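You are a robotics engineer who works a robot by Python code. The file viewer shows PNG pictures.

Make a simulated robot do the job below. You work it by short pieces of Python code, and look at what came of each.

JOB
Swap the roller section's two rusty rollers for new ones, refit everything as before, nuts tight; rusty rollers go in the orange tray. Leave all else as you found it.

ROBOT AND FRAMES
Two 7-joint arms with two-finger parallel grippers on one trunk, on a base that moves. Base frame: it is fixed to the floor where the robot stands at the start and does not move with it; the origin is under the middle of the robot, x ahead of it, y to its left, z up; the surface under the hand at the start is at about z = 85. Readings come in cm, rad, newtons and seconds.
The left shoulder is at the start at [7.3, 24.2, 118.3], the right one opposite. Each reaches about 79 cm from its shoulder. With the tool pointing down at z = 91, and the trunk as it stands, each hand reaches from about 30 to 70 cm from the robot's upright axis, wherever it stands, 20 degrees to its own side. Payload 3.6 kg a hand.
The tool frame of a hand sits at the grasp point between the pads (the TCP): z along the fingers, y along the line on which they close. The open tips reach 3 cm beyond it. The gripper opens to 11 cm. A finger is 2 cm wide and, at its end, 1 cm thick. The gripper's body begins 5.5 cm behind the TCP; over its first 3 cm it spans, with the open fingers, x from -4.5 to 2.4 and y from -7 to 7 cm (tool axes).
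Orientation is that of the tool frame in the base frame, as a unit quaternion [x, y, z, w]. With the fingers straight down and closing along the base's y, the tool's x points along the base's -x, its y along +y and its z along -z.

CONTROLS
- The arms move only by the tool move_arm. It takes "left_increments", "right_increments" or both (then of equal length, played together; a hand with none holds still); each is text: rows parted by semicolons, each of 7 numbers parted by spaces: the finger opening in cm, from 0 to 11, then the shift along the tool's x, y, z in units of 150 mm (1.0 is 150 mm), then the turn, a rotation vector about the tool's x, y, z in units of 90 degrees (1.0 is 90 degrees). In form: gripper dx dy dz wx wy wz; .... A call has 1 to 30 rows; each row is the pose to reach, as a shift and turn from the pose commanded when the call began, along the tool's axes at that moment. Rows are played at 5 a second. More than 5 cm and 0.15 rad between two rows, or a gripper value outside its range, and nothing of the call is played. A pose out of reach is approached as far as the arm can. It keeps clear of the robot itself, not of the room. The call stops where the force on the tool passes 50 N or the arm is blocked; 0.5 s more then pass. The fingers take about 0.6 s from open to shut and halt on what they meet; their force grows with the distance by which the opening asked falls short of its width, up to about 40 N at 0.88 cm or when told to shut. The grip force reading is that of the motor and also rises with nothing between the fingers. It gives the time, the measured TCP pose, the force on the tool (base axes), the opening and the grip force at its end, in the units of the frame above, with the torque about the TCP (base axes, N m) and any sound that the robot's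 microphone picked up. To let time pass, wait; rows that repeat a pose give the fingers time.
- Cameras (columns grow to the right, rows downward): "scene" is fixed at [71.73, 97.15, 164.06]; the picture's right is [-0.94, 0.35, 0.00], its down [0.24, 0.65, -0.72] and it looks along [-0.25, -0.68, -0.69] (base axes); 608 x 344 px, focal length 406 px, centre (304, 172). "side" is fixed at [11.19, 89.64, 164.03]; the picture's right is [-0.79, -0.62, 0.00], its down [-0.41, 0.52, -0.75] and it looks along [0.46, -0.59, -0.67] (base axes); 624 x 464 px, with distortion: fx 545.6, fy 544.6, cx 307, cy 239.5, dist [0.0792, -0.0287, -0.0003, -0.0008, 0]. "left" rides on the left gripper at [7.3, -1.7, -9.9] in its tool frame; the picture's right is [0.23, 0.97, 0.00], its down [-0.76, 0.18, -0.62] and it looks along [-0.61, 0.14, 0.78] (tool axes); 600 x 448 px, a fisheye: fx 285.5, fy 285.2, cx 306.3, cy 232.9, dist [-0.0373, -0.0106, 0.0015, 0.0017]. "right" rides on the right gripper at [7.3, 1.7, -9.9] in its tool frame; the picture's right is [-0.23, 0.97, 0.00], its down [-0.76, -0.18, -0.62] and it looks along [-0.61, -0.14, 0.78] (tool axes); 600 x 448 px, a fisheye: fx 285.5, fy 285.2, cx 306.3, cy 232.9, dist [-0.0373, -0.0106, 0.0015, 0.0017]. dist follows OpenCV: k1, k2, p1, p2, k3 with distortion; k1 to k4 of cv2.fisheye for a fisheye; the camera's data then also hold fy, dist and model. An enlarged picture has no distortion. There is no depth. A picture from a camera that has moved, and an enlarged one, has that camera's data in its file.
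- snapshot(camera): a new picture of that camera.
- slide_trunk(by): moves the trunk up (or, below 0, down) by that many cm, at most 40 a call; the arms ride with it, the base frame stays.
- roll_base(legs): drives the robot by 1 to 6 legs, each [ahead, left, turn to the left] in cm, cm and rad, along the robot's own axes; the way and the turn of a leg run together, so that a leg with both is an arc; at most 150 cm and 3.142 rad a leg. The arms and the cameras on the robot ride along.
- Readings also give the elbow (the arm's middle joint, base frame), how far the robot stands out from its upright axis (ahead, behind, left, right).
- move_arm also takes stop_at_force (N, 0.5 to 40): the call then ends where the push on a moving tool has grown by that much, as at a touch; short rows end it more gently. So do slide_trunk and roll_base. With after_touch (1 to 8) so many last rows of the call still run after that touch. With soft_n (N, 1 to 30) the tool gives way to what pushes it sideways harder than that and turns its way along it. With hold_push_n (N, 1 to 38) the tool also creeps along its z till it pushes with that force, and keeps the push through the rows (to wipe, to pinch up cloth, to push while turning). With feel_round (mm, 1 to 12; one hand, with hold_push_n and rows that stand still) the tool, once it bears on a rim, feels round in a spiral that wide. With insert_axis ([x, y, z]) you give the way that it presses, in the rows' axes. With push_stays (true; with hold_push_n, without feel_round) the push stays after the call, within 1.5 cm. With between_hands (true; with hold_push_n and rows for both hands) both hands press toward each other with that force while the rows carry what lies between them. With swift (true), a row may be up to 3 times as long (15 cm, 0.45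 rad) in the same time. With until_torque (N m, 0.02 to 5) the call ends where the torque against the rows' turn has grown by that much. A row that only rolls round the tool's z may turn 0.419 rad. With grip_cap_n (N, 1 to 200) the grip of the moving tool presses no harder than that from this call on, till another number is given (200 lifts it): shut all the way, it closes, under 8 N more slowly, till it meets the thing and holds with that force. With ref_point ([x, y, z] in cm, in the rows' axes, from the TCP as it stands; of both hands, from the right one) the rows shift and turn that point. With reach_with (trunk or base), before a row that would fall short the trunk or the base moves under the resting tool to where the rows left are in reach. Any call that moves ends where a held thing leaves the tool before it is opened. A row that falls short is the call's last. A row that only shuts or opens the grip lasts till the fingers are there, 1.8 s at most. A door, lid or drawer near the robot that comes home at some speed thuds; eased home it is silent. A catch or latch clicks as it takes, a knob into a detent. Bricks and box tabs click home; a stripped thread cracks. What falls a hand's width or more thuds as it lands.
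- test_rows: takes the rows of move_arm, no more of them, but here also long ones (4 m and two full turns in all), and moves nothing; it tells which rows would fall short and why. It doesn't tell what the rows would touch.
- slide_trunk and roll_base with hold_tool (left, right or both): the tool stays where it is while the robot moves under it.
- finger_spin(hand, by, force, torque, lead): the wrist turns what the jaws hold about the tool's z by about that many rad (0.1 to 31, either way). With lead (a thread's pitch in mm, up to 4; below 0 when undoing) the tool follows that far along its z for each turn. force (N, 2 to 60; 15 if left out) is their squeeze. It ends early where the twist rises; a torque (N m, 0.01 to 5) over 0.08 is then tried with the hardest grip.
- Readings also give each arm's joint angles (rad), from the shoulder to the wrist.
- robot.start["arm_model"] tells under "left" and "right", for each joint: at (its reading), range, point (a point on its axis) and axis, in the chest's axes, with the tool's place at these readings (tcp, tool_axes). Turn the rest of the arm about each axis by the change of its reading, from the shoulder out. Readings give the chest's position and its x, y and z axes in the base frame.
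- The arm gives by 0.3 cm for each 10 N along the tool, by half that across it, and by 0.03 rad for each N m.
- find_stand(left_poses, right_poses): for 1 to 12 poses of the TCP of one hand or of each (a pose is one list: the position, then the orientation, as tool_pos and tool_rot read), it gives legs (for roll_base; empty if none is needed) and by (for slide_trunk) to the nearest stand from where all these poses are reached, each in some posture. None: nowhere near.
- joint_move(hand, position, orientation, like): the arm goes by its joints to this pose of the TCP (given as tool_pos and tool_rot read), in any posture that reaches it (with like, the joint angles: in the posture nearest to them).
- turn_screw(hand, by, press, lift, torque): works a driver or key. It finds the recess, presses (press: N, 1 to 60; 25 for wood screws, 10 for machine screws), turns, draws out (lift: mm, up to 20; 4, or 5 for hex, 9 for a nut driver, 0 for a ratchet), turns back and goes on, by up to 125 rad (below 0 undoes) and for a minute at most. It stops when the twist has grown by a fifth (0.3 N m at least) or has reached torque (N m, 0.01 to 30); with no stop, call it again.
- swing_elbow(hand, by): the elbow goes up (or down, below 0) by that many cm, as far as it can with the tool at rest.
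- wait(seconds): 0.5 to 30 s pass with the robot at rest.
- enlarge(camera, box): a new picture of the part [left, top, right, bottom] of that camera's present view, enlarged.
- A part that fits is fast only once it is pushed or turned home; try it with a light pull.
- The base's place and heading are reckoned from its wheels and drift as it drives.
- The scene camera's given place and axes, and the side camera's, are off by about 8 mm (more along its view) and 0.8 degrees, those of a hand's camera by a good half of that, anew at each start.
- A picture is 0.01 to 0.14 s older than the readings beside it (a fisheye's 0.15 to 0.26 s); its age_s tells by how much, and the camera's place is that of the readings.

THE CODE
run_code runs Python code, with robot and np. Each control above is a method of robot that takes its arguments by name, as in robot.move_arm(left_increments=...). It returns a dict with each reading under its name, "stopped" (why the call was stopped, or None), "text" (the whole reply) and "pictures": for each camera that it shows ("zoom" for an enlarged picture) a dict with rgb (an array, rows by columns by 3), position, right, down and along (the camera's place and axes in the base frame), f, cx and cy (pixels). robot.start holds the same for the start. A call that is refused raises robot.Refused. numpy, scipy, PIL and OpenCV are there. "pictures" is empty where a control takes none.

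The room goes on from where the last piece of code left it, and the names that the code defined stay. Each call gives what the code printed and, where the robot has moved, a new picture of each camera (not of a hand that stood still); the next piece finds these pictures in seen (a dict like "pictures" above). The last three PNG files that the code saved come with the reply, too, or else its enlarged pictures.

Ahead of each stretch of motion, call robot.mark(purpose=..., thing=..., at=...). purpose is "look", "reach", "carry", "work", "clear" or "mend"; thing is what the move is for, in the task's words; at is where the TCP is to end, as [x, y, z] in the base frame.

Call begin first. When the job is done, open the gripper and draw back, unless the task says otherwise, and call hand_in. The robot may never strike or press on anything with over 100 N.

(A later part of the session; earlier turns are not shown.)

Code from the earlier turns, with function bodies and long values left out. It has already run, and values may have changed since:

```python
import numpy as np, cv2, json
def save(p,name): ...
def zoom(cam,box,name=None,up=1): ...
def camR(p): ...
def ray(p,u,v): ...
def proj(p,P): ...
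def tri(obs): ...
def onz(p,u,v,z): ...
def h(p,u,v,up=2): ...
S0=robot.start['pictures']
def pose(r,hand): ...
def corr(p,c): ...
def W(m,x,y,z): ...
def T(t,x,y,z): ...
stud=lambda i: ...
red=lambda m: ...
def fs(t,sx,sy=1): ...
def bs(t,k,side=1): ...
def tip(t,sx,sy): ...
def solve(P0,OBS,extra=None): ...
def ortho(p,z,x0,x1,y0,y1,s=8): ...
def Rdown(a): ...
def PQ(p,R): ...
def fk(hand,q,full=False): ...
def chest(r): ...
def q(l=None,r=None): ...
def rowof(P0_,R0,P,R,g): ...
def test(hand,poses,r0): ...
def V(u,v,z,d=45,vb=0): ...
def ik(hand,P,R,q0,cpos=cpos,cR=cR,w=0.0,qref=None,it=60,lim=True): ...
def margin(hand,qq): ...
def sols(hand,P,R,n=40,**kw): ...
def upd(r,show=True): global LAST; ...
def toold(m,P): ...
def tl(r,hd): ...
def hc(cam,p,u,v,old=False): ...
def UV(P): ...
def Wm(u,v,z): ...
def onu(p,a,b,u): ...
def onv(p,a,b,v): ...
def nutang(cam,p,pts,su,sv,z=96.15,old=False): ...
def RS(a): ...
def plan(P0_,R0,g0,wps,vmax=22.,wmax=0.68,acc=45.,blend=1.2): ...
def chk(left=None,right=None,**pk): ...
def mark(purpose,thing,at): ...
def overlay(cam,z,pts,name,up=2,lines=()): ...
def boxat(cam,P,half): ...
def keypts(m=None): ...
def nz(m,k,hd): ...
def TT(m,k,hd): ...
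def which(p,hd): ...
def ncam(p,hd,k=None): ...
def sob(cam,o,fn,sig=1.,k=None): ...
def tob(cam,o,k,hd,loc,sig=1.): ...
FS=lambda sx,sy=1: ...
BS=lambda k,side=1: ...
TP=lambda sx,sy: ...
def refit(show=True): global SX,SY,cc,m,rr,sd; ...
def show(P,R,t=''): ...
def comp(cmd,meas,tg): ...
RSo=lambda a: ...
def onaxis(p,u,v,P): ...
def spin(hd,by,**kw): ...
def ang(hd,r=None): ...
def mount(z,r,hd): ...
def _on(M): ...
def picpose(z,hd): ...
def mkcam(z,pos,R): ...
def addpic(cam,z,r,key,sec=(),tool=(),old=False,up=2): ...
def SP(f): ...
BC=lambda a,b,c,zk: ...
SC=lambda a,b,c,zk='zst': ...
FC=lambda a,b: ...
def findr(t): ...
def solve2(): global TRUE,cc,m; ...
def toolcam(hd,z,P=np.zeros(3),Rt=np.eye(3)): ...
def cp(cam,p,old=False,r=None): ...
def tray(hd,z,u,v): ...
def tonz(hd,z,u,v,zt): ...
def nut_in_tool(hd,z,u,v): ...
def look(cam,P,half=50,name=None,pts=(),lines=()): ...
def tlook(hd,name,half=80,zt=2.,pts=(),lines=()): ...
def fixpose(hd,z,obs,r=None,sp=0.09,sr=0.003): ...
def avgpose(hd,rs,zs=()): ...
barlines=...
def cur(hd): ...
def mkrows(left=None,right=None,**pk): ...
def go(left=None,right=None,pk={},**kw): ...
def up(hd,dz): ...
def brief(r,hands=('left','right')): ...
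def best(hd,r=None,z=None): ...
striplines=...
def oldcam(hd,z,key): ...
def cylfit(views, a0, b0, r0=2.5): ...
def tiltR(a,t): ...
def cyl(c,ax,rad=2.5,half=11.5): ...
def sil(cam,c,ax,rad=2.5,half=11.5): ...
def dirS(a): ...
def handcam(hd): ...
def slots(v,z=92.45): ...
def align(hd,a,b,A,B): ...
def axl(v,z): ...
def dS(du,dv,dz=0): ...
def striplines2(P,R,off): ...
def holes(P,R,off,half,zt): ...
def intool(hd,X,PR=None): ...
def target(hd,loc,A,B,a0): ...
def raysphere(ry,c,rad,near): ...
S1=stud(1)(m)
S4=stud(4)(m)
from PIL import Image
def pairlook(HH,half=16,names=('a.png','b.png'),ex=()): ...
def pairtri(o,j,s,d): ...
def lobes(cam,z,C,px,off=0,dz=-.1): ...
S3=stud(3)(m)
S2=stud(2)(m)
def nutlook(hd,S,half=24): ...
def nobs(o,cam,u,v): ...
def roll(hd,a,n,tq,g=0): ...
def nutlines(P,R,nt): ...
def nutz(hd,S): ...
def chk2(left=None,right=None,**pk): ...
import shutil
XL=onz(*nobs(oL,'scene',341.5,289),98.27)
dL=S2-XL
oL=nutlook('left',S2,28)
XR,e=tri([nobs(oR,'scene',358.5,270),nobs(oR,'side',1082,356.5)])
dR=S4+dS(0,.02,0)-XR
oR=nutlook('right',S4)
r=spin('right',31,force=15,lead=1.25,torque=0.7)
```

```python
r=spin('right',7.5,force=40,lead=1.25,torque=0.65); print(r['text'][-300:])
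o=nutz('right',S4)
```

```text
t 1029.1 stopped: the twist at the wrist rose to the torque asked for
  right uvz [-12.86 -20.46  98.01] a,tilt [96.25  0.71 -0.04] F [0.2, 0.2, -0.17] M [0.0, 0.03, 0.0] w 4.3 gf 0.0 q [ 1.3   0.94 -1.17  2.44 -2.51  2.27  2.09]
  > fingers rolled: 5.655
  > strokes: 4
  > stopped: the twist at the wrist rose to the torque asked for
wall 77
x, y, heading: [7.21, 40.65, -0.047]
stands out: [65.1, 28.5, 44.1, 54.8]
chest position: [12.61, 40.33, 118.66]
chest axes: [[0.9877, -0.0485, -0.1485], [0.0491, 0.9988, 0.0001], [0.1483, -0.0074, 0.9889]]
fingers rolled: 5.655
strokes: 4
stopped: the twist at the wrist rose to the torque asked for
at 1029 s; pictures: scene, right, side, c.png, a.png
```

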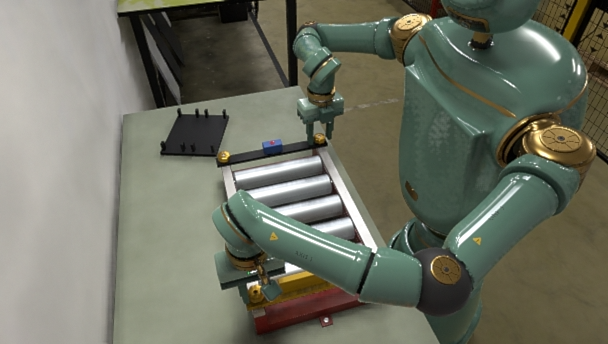

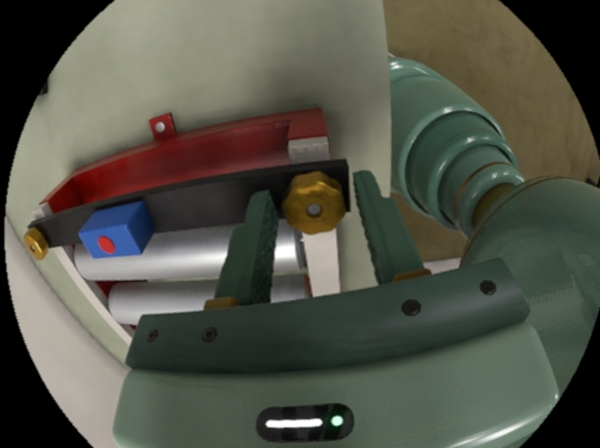

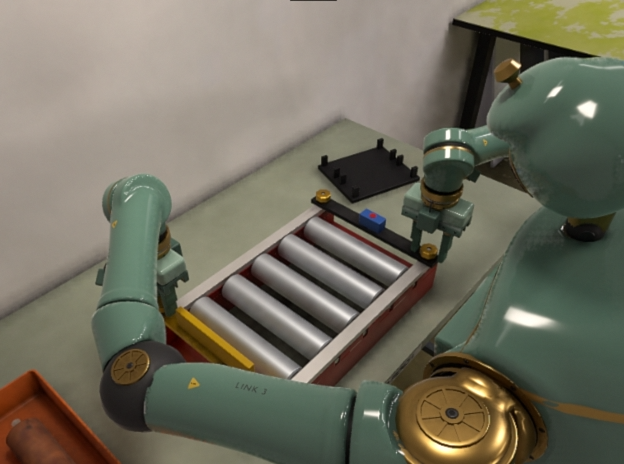

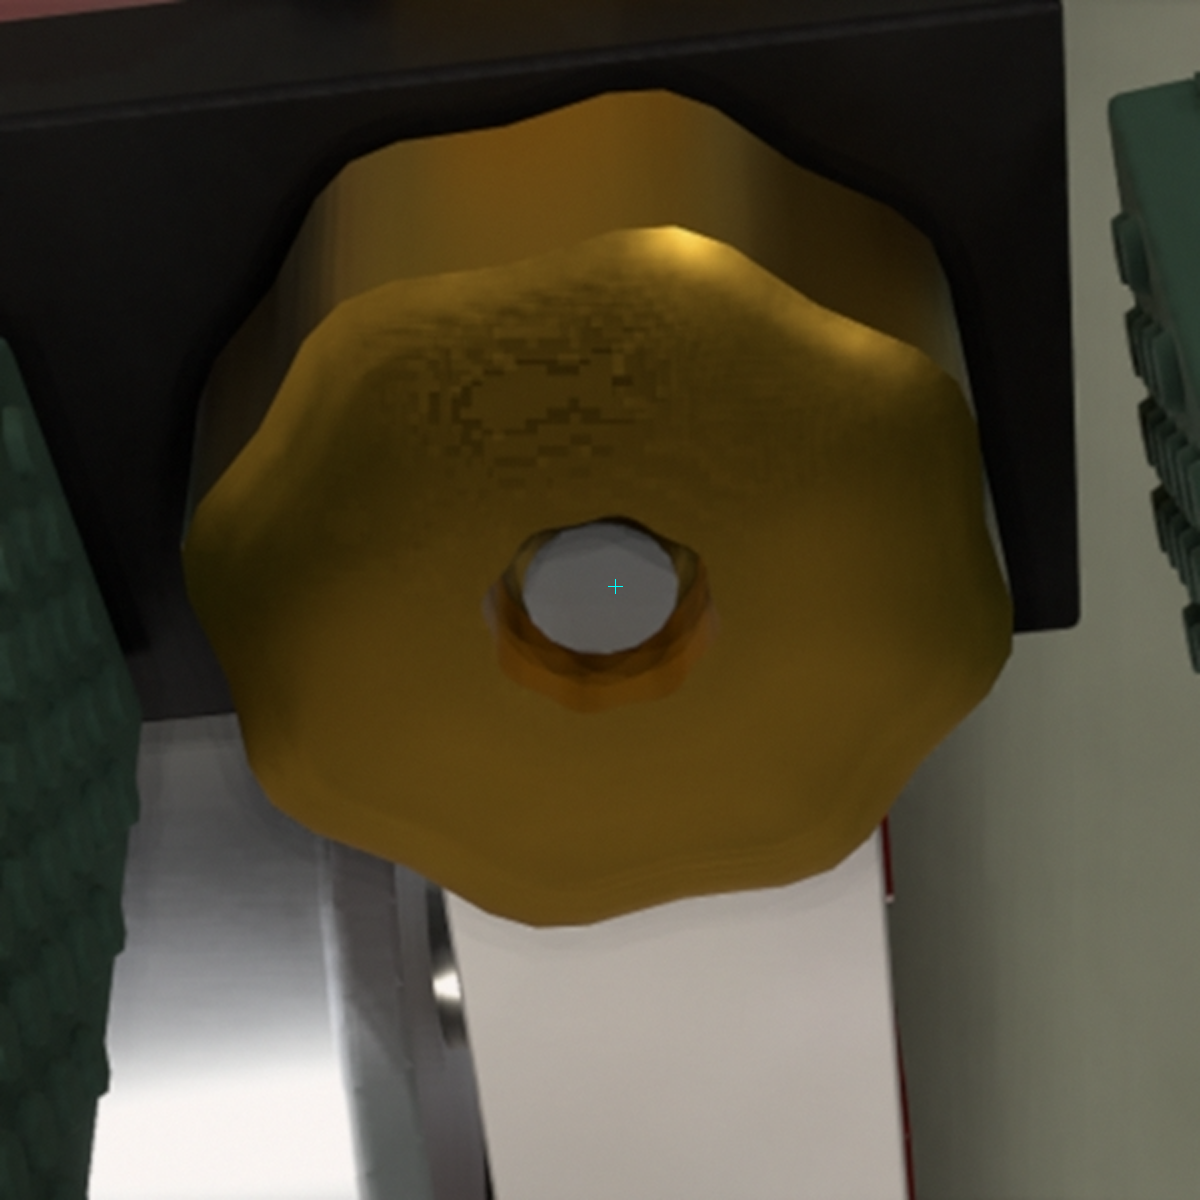

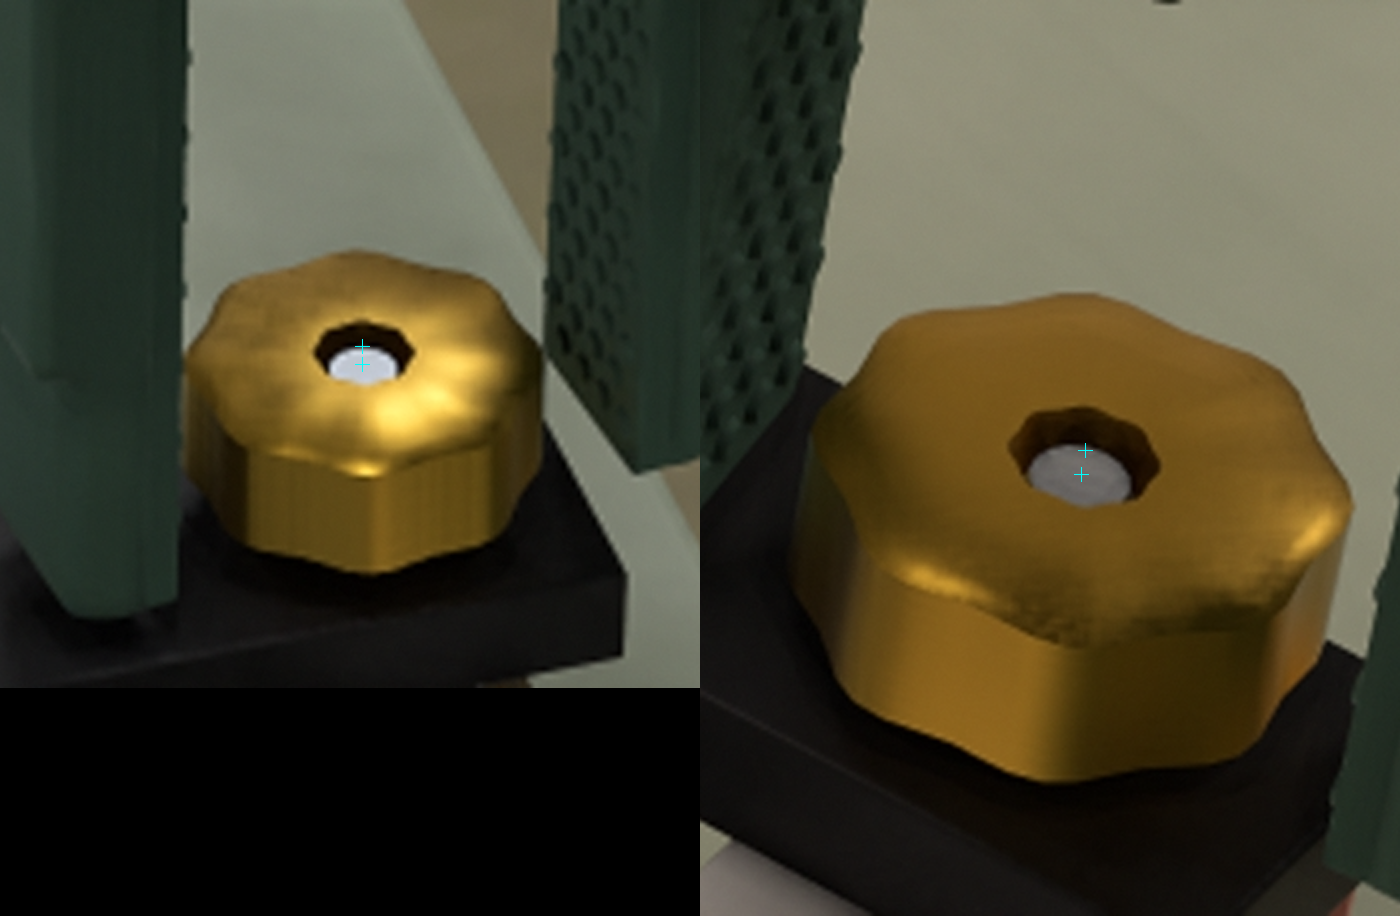

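```python
mark('work','nut on the far left stud',np.r_[S2[:2],97.95])
r=spin('left',20,force=15,lead=1.25,torque=0.65); print(r['text'][-120:])
o=nutz('left',S2)
```

```text
t 1090.1 stopped: None
  left uvz [12.87 20.46 98.27] a,tilt [109.57  -0.21   0.27] F [0.3, -0.2, -0.24] M [-0.01, -0.03, 0.04] w 4.41 gf 0.2 q [ 1.36  0.42 -0.95  1.24  2.01 -2.42 -2.82]
  > fingers rolled: 18.5
  > strokes: 7
wall 91
est axes: [[0.9878, -0.0485, -0.1483], [0.0491, 0.9988, 0.0], [0.1481, -0.0073, 0.9889]]
fingers rolled: 18.5
strokes: 7
at 1090 s; pictures: scene, left, side, c.png, a.png
```

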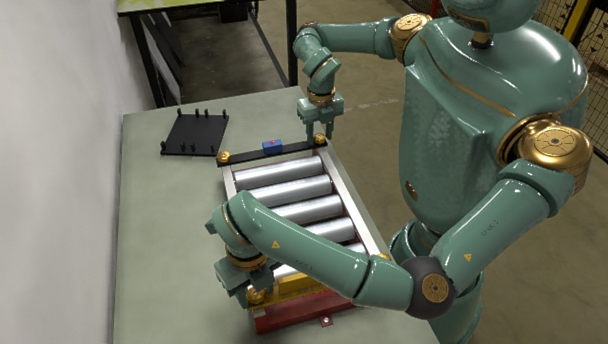

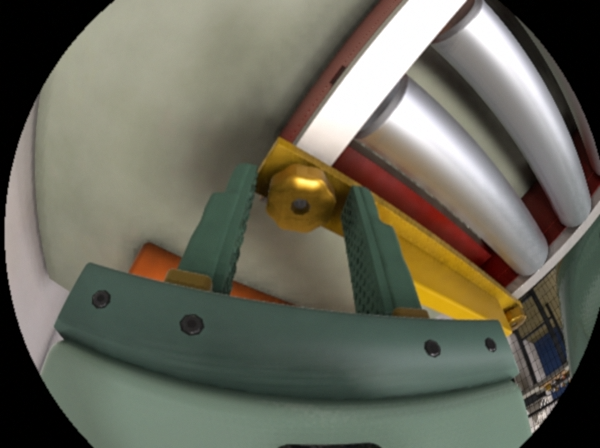

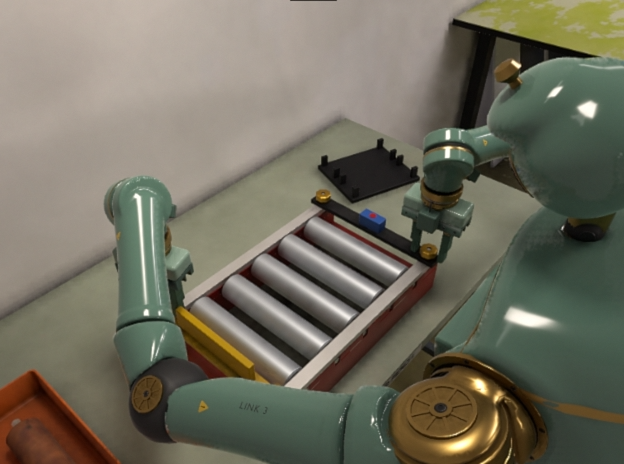

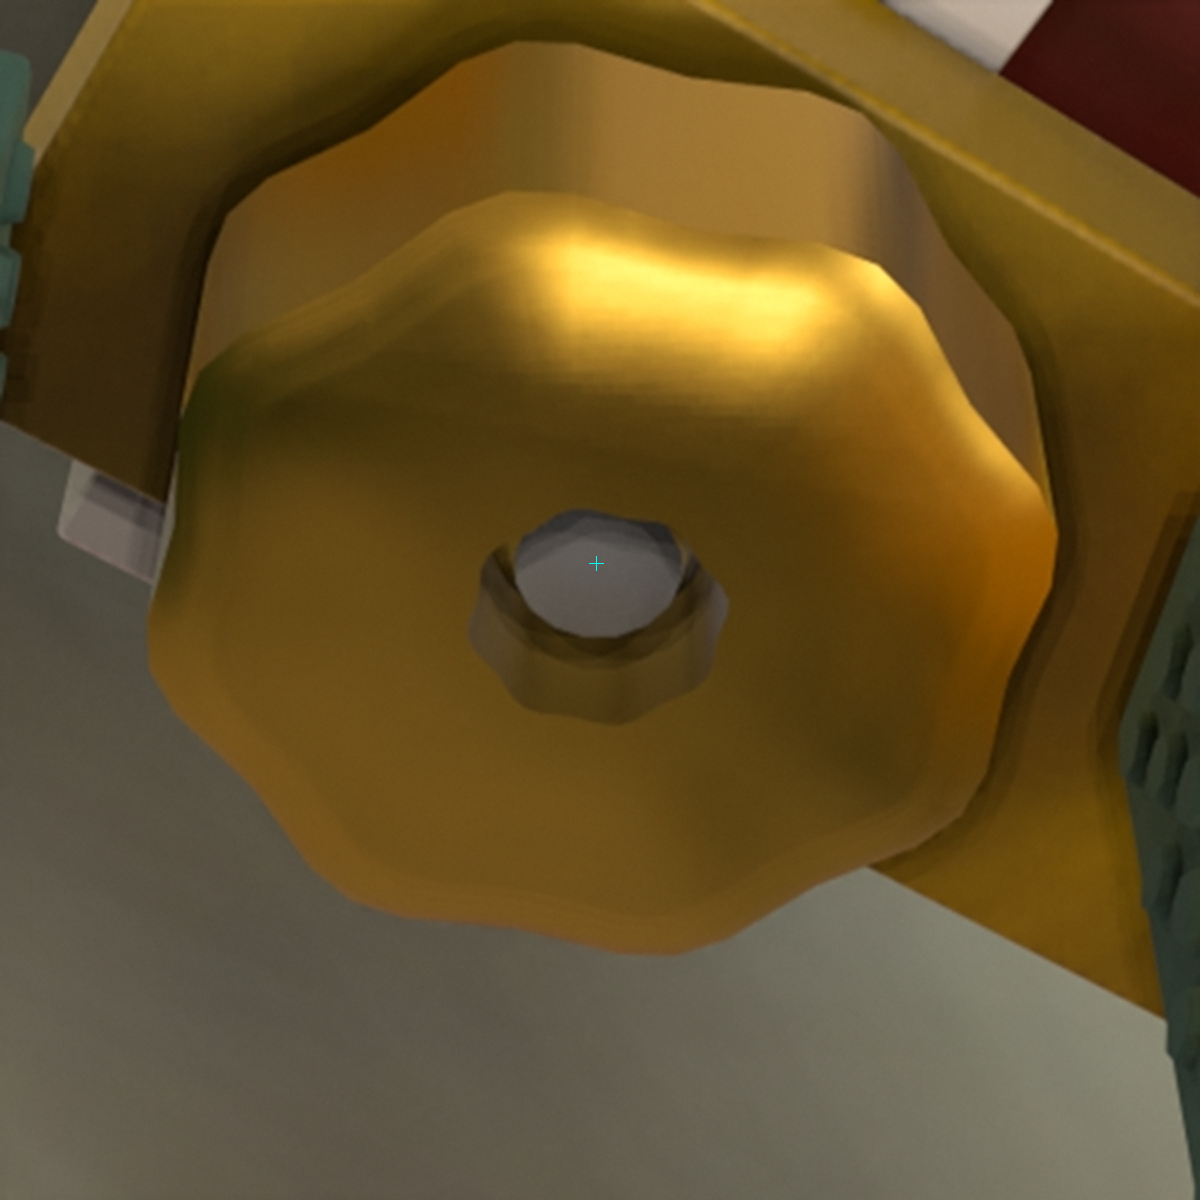

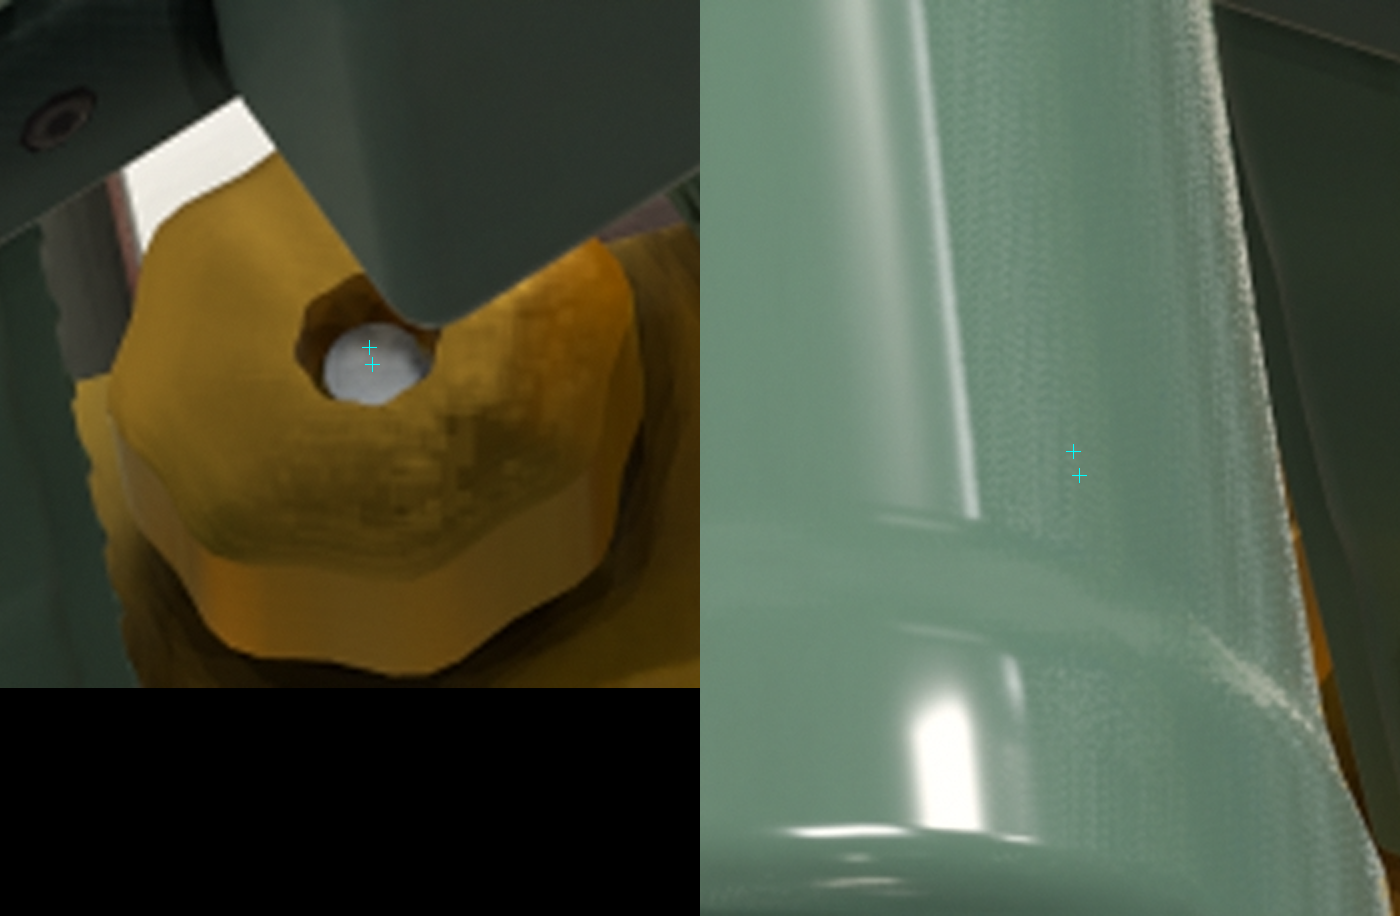

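```python
r=spin('left',8.5,force=40,lead=1.25,torque=0.65); print(r['text'][-200:])
o=nutz('left',S2)
```

```text
t 1130.8 stopped: the twist at the wrist rose to the torque asked for
  left uvz [12.94 20.48 98.12] a,tilt [-88.39   0.21  -0.25] F [-0.04, 0.06, -0.09] M [0.03, 0.03, 0.0] w 4.31 gf 0.1 q [ 1.61  0.51 -1.41  1.24  2.11 -2.02 -0.17]
  > fingers rolled: 7.435
  > strokes: 5
  > stopped: the twist at the wrist rose to the torque asked for
wall 48
 40.35, 118.66]
chest axes: [[0.9878, -0.0485, -0.1483], [0.0491, 0.9988, 0.0], [0.1481, -0.0073, 0.9889]]
fingers rolled: 7.435
strokes: 5
stopped: the twist at the wrist rose to the torque asked for
at 1131 s; pictures: scene, left, side, c.png, a.png
```

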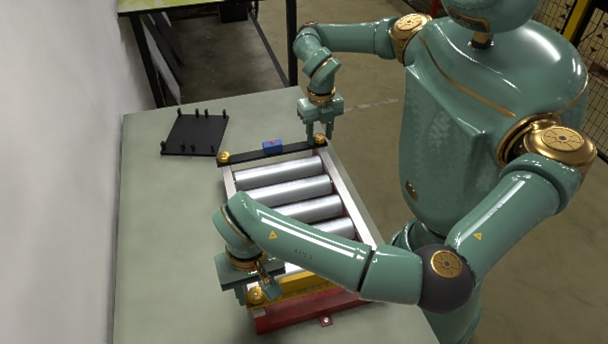

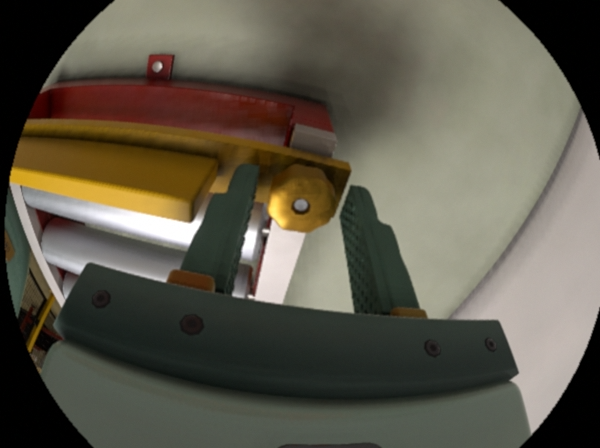

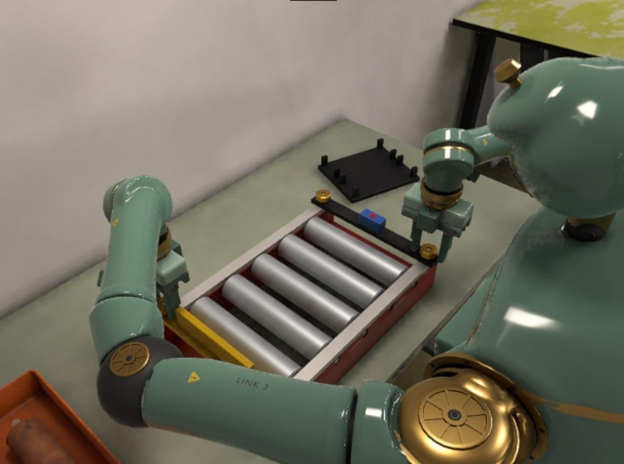

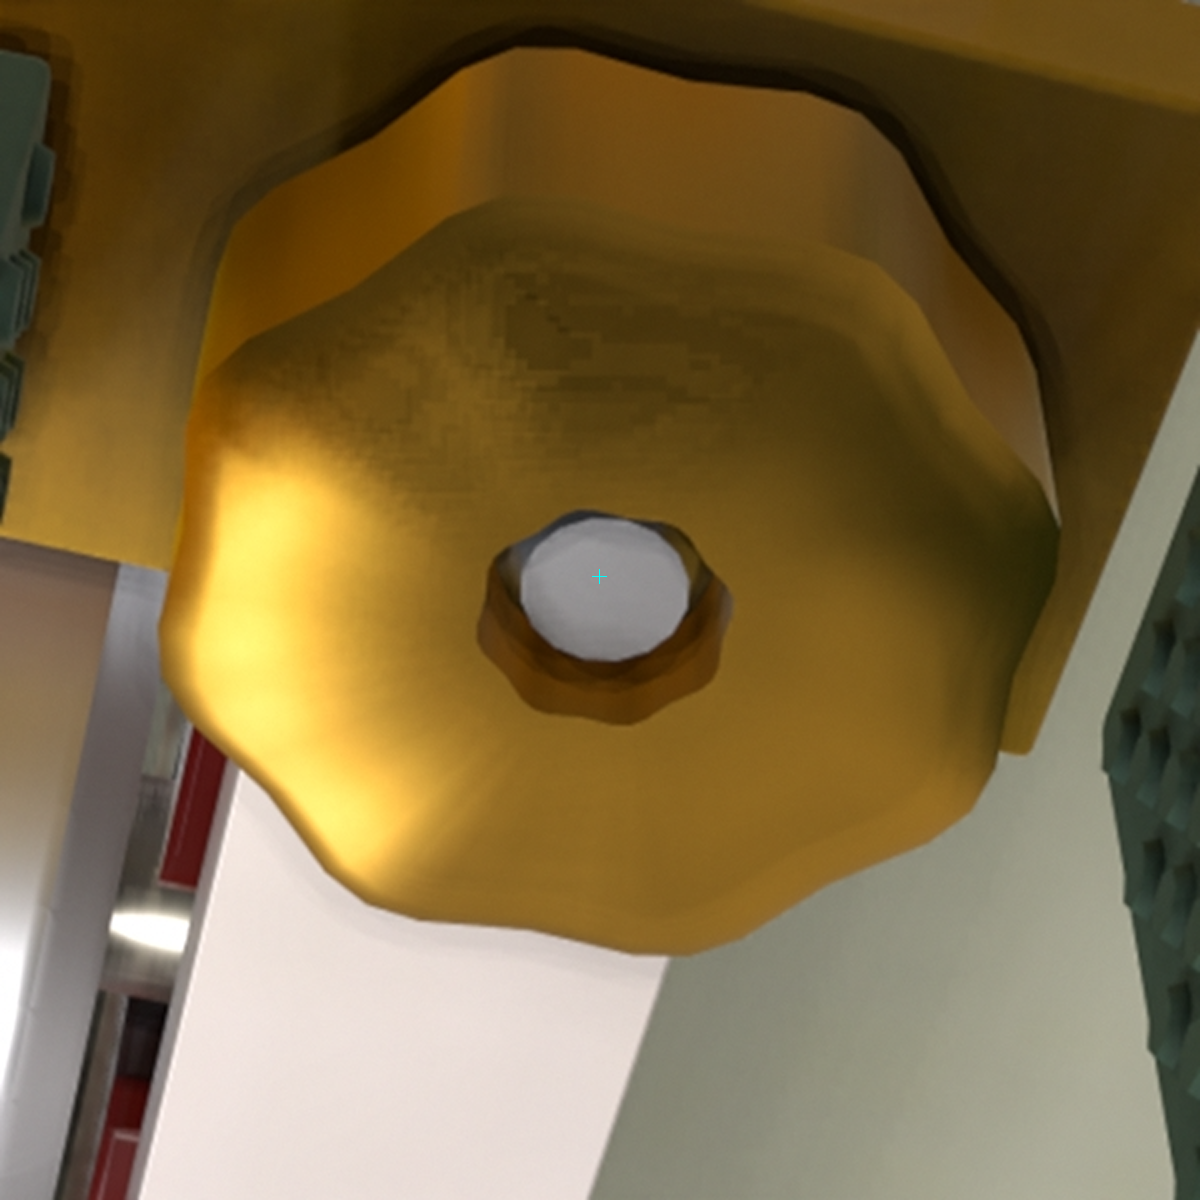

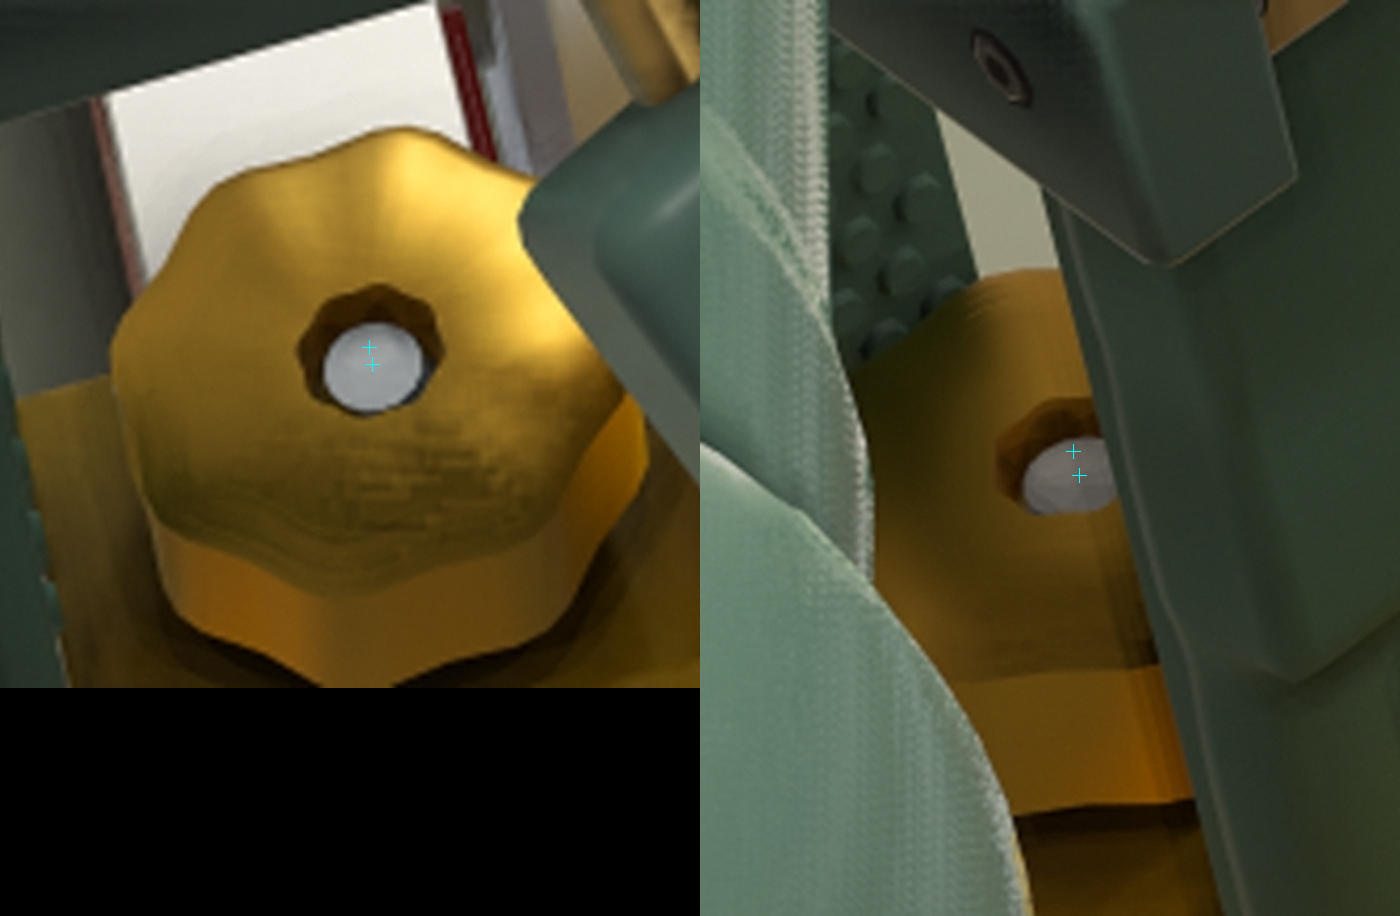

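```python
Pl,Rl=cur('left'); Pr,Rr=cur('right')
EL=Wm(-12,38,112); ER=Wm(-12,-33,111)
wl=[dict(p=Pl+[0,0,3],v=8),dict(p=Pl+dS(-1,2,10),g=7),dict(p=EL,R=RS(-75))]
wr=[dict(p=Pr+[0,0,3],v=8),dict(p=Pr+dS(0,-2,9),g=7),dict(p=ER,R=RS(-235))]
pl,n=mkrows(wl,wr,blend=1.); t=chk(wl,wr,blend=1.)['text']
if 'every row' in t:
    mark('clear','roller section',EL)
    r=go(wl,wr,pk=dict(blend=1.))
    z1=look('scene',Wm(0,0,93),150,'a.png',lines=barlines(1)+barlines(-1)+striplines(1)+striplines(-1))
    z2=look('side',Wm(0,0,93),190,'b.png')
    z3=look('left',Wm(4,50,88),170,'c.png')
```

```text
13 rows: every row is in reach
13 rows
t 1133.7 stopped: None
  left uvz [-11.93  38.   112.06] a,tilt [-75.23  -0.07  -0.01] F [0.0, 0.2, -0.5] M [-0.07, 0.01, -0.02] w 7.02 gf 0.0 q [ 2.13  1.45 -1.54  2.17  2.8  -2.43  0.38]
  right uvz [-12.2  -32.8  110.94] a,tilt [124.64   0.06   0.08] F [0.0, -0.9, -0.4] M [0.01, 0.01, 0.01] w 7.01 gf 0.0 q [ 1.73  1.34 -1.13  2.29 -2.21  2.45  1.03]
at 1134 s; pictures: scene, right, left, side, a.png, b.png, c.png
```

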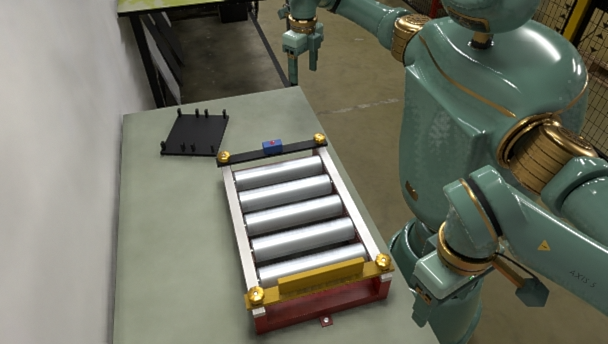

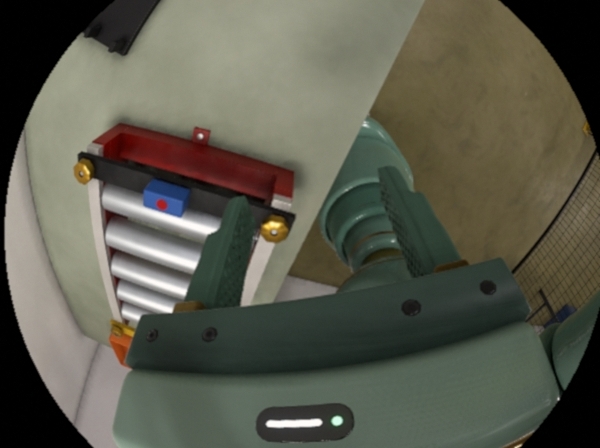

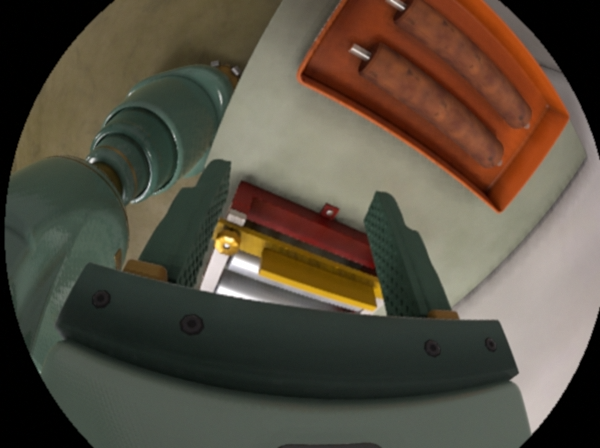

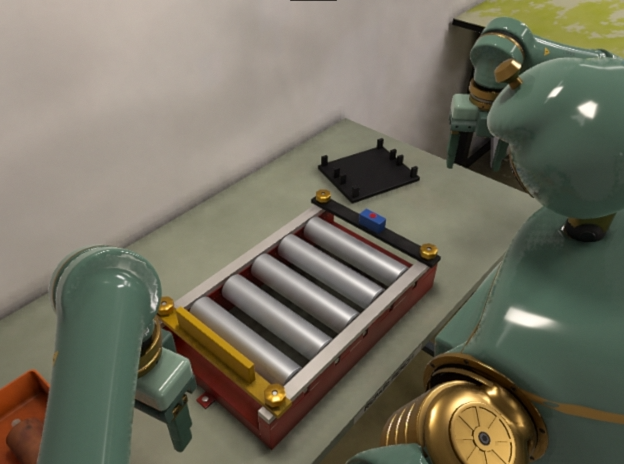

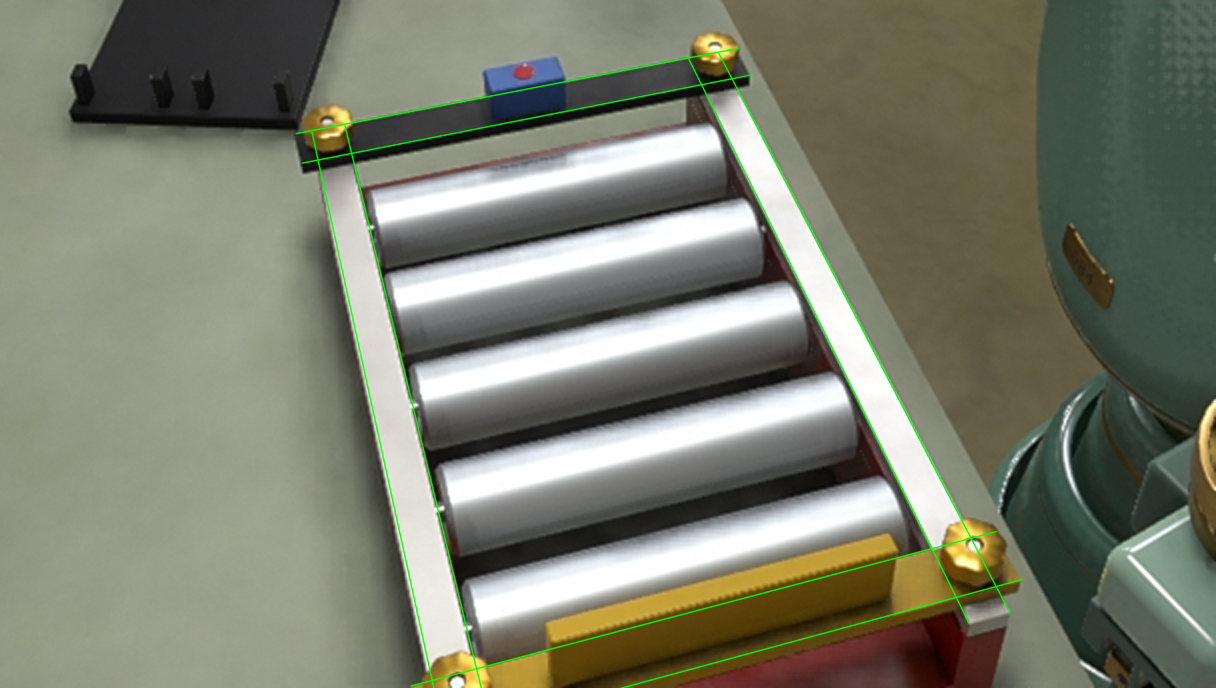

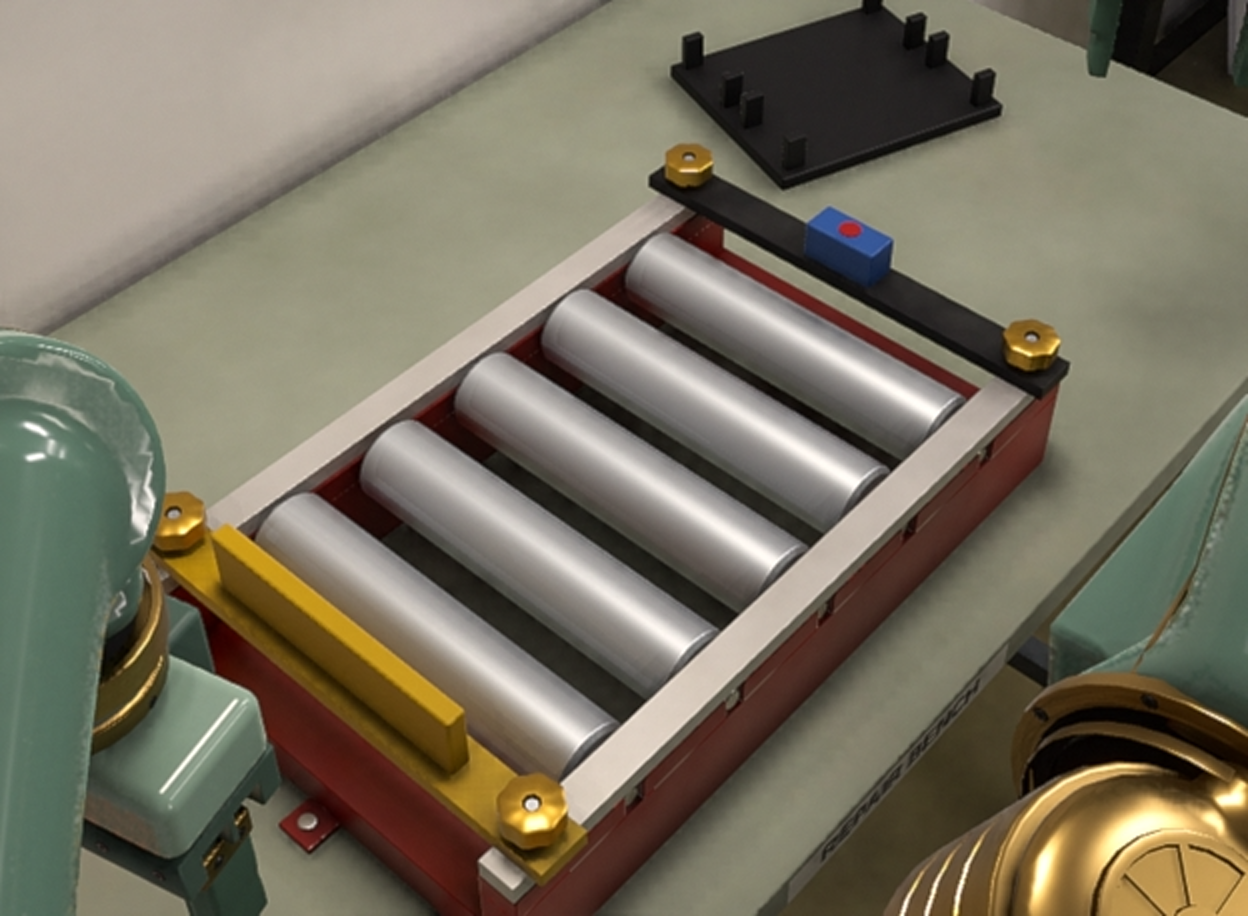

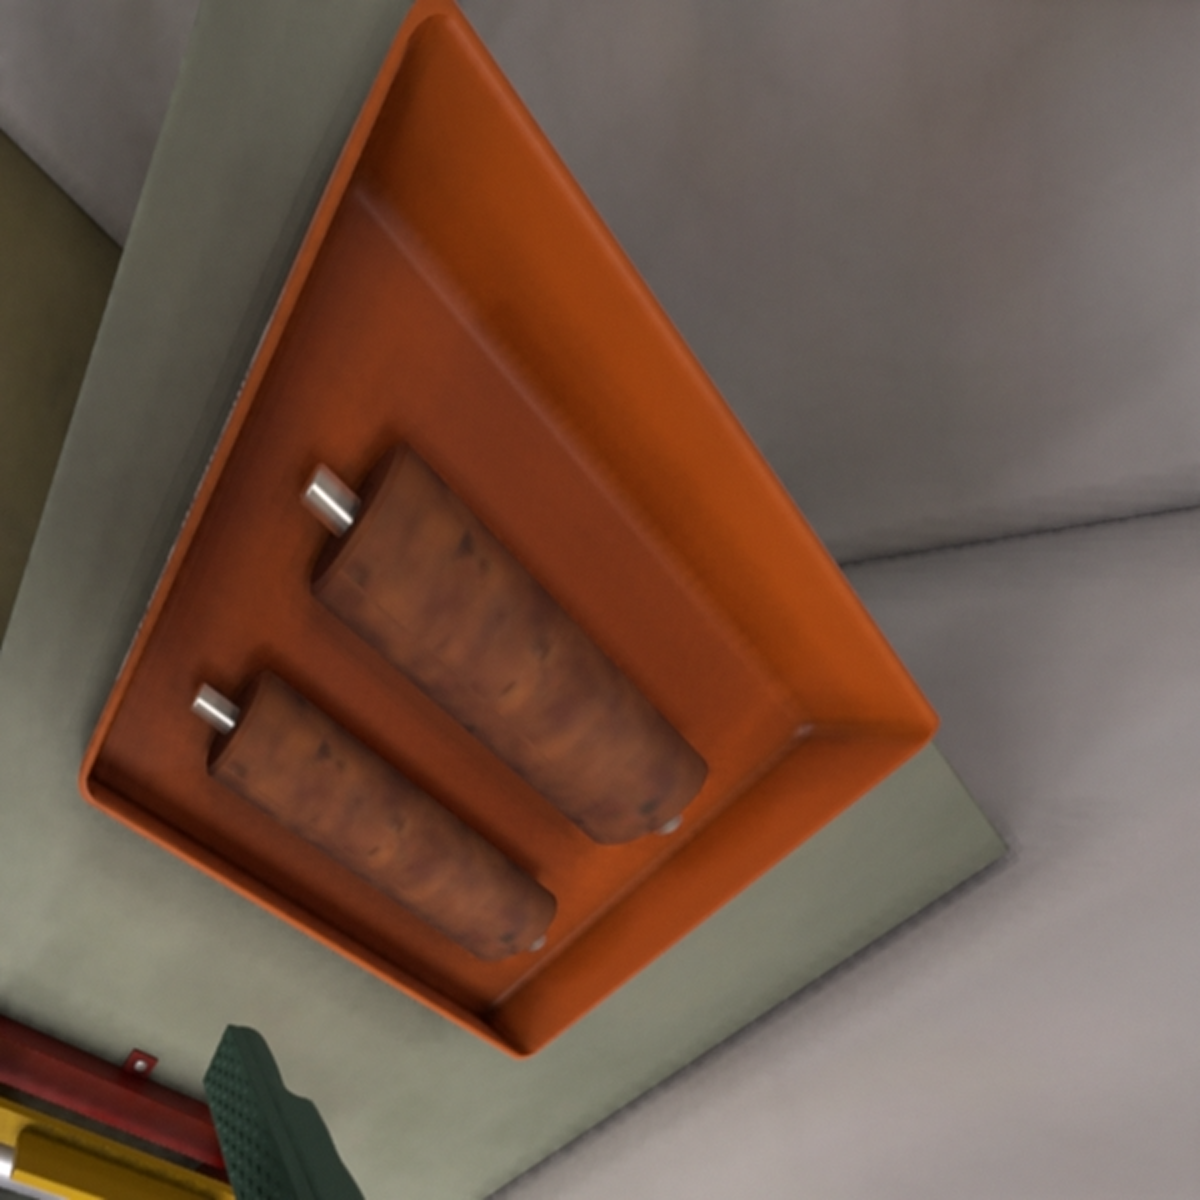

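```python
for cam,nm in (('scene','a.png'),('side','b.png')):
    a=S0[cam]['rgb']; b=robot.snapshot(camera=cam)['pictures'][cam]['rgb']
    Image.fromarray(np.concatenate([a,b],1).astype('uint8')).resize((int(a.shape[1]*2*1.4),int(a.shape[0]*1.4)),Image.LANCZOS).save(nm)
ims=[]
for S in (S1,S2,S3,S4):
    look('scene',S-[0,0,.8],16,'_t.png'); ims.append(Image.open('_t.png').copy().resize((608,344)))
c=Image.new('RGB',(1216,688))
for i,im in enumerate(ims): c.paste(im,((i%2)*608,(i//2)*344))
import os; os.remove('_t.png'); c.save('c.png')
```

```text
at 1134 s; pictures: a.png, b.png, c.png
```

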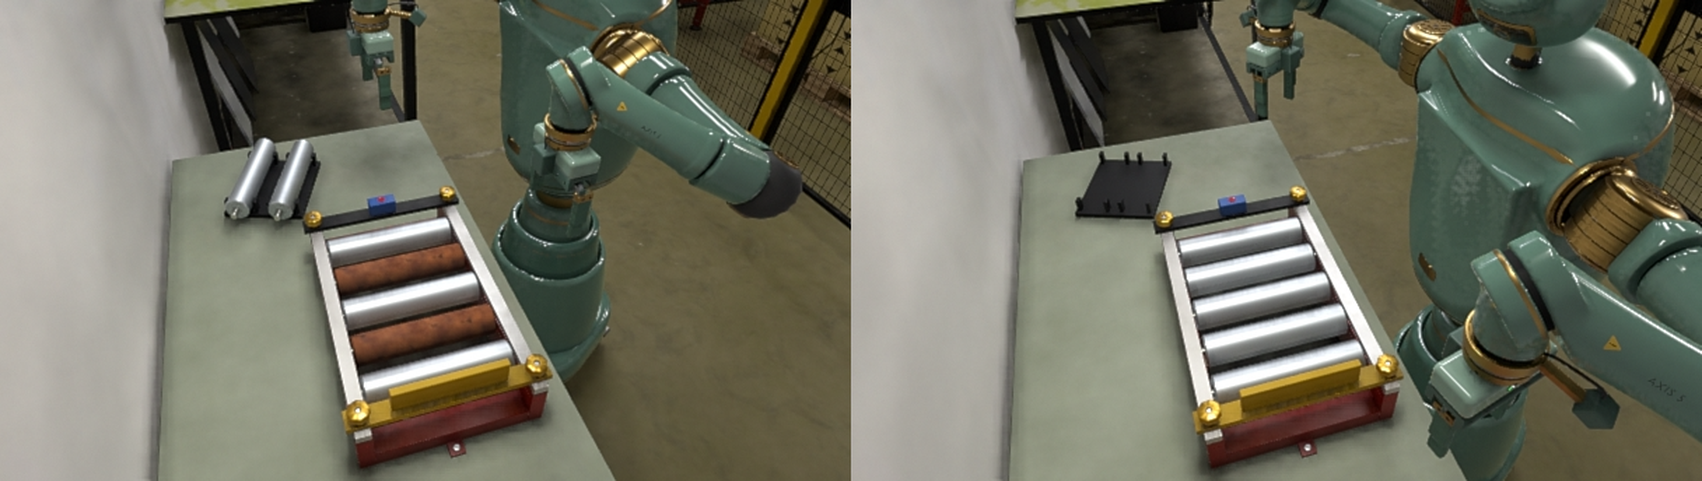

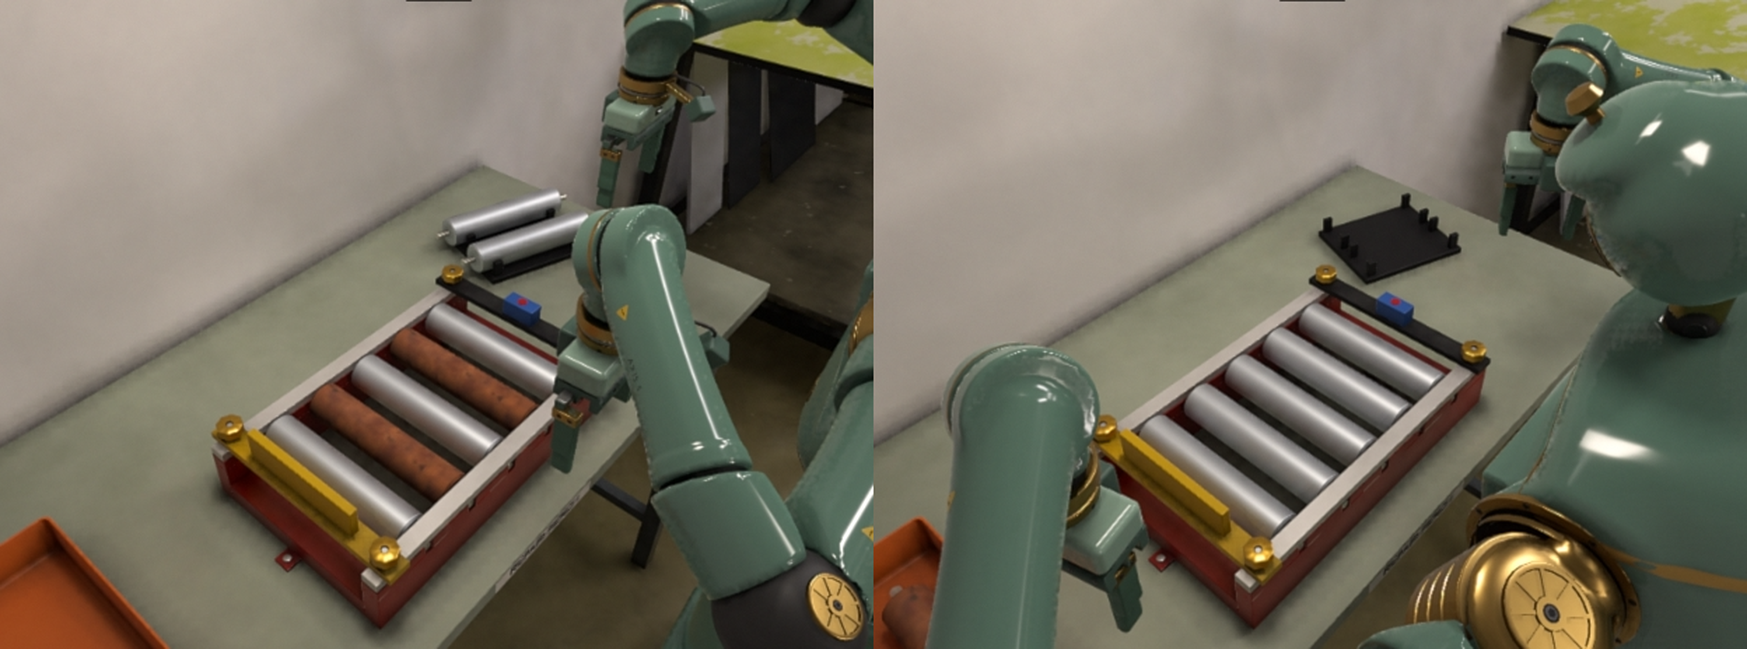

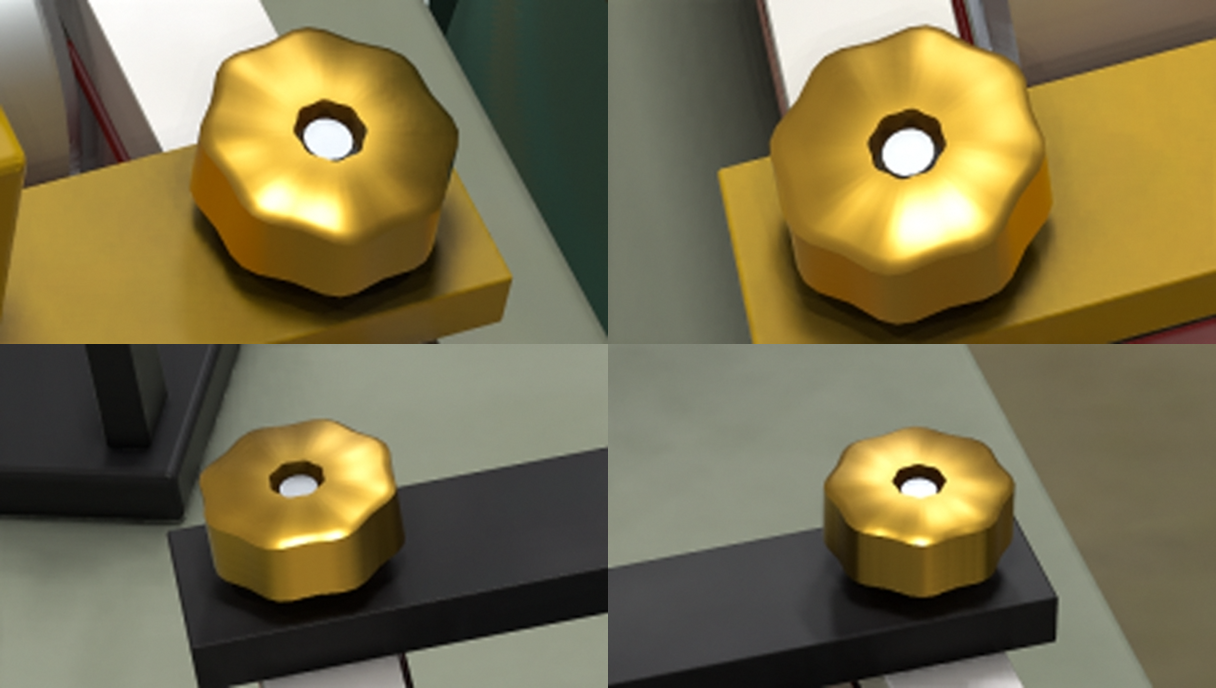

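Request:
hand_in()

```text
Handed in.
```

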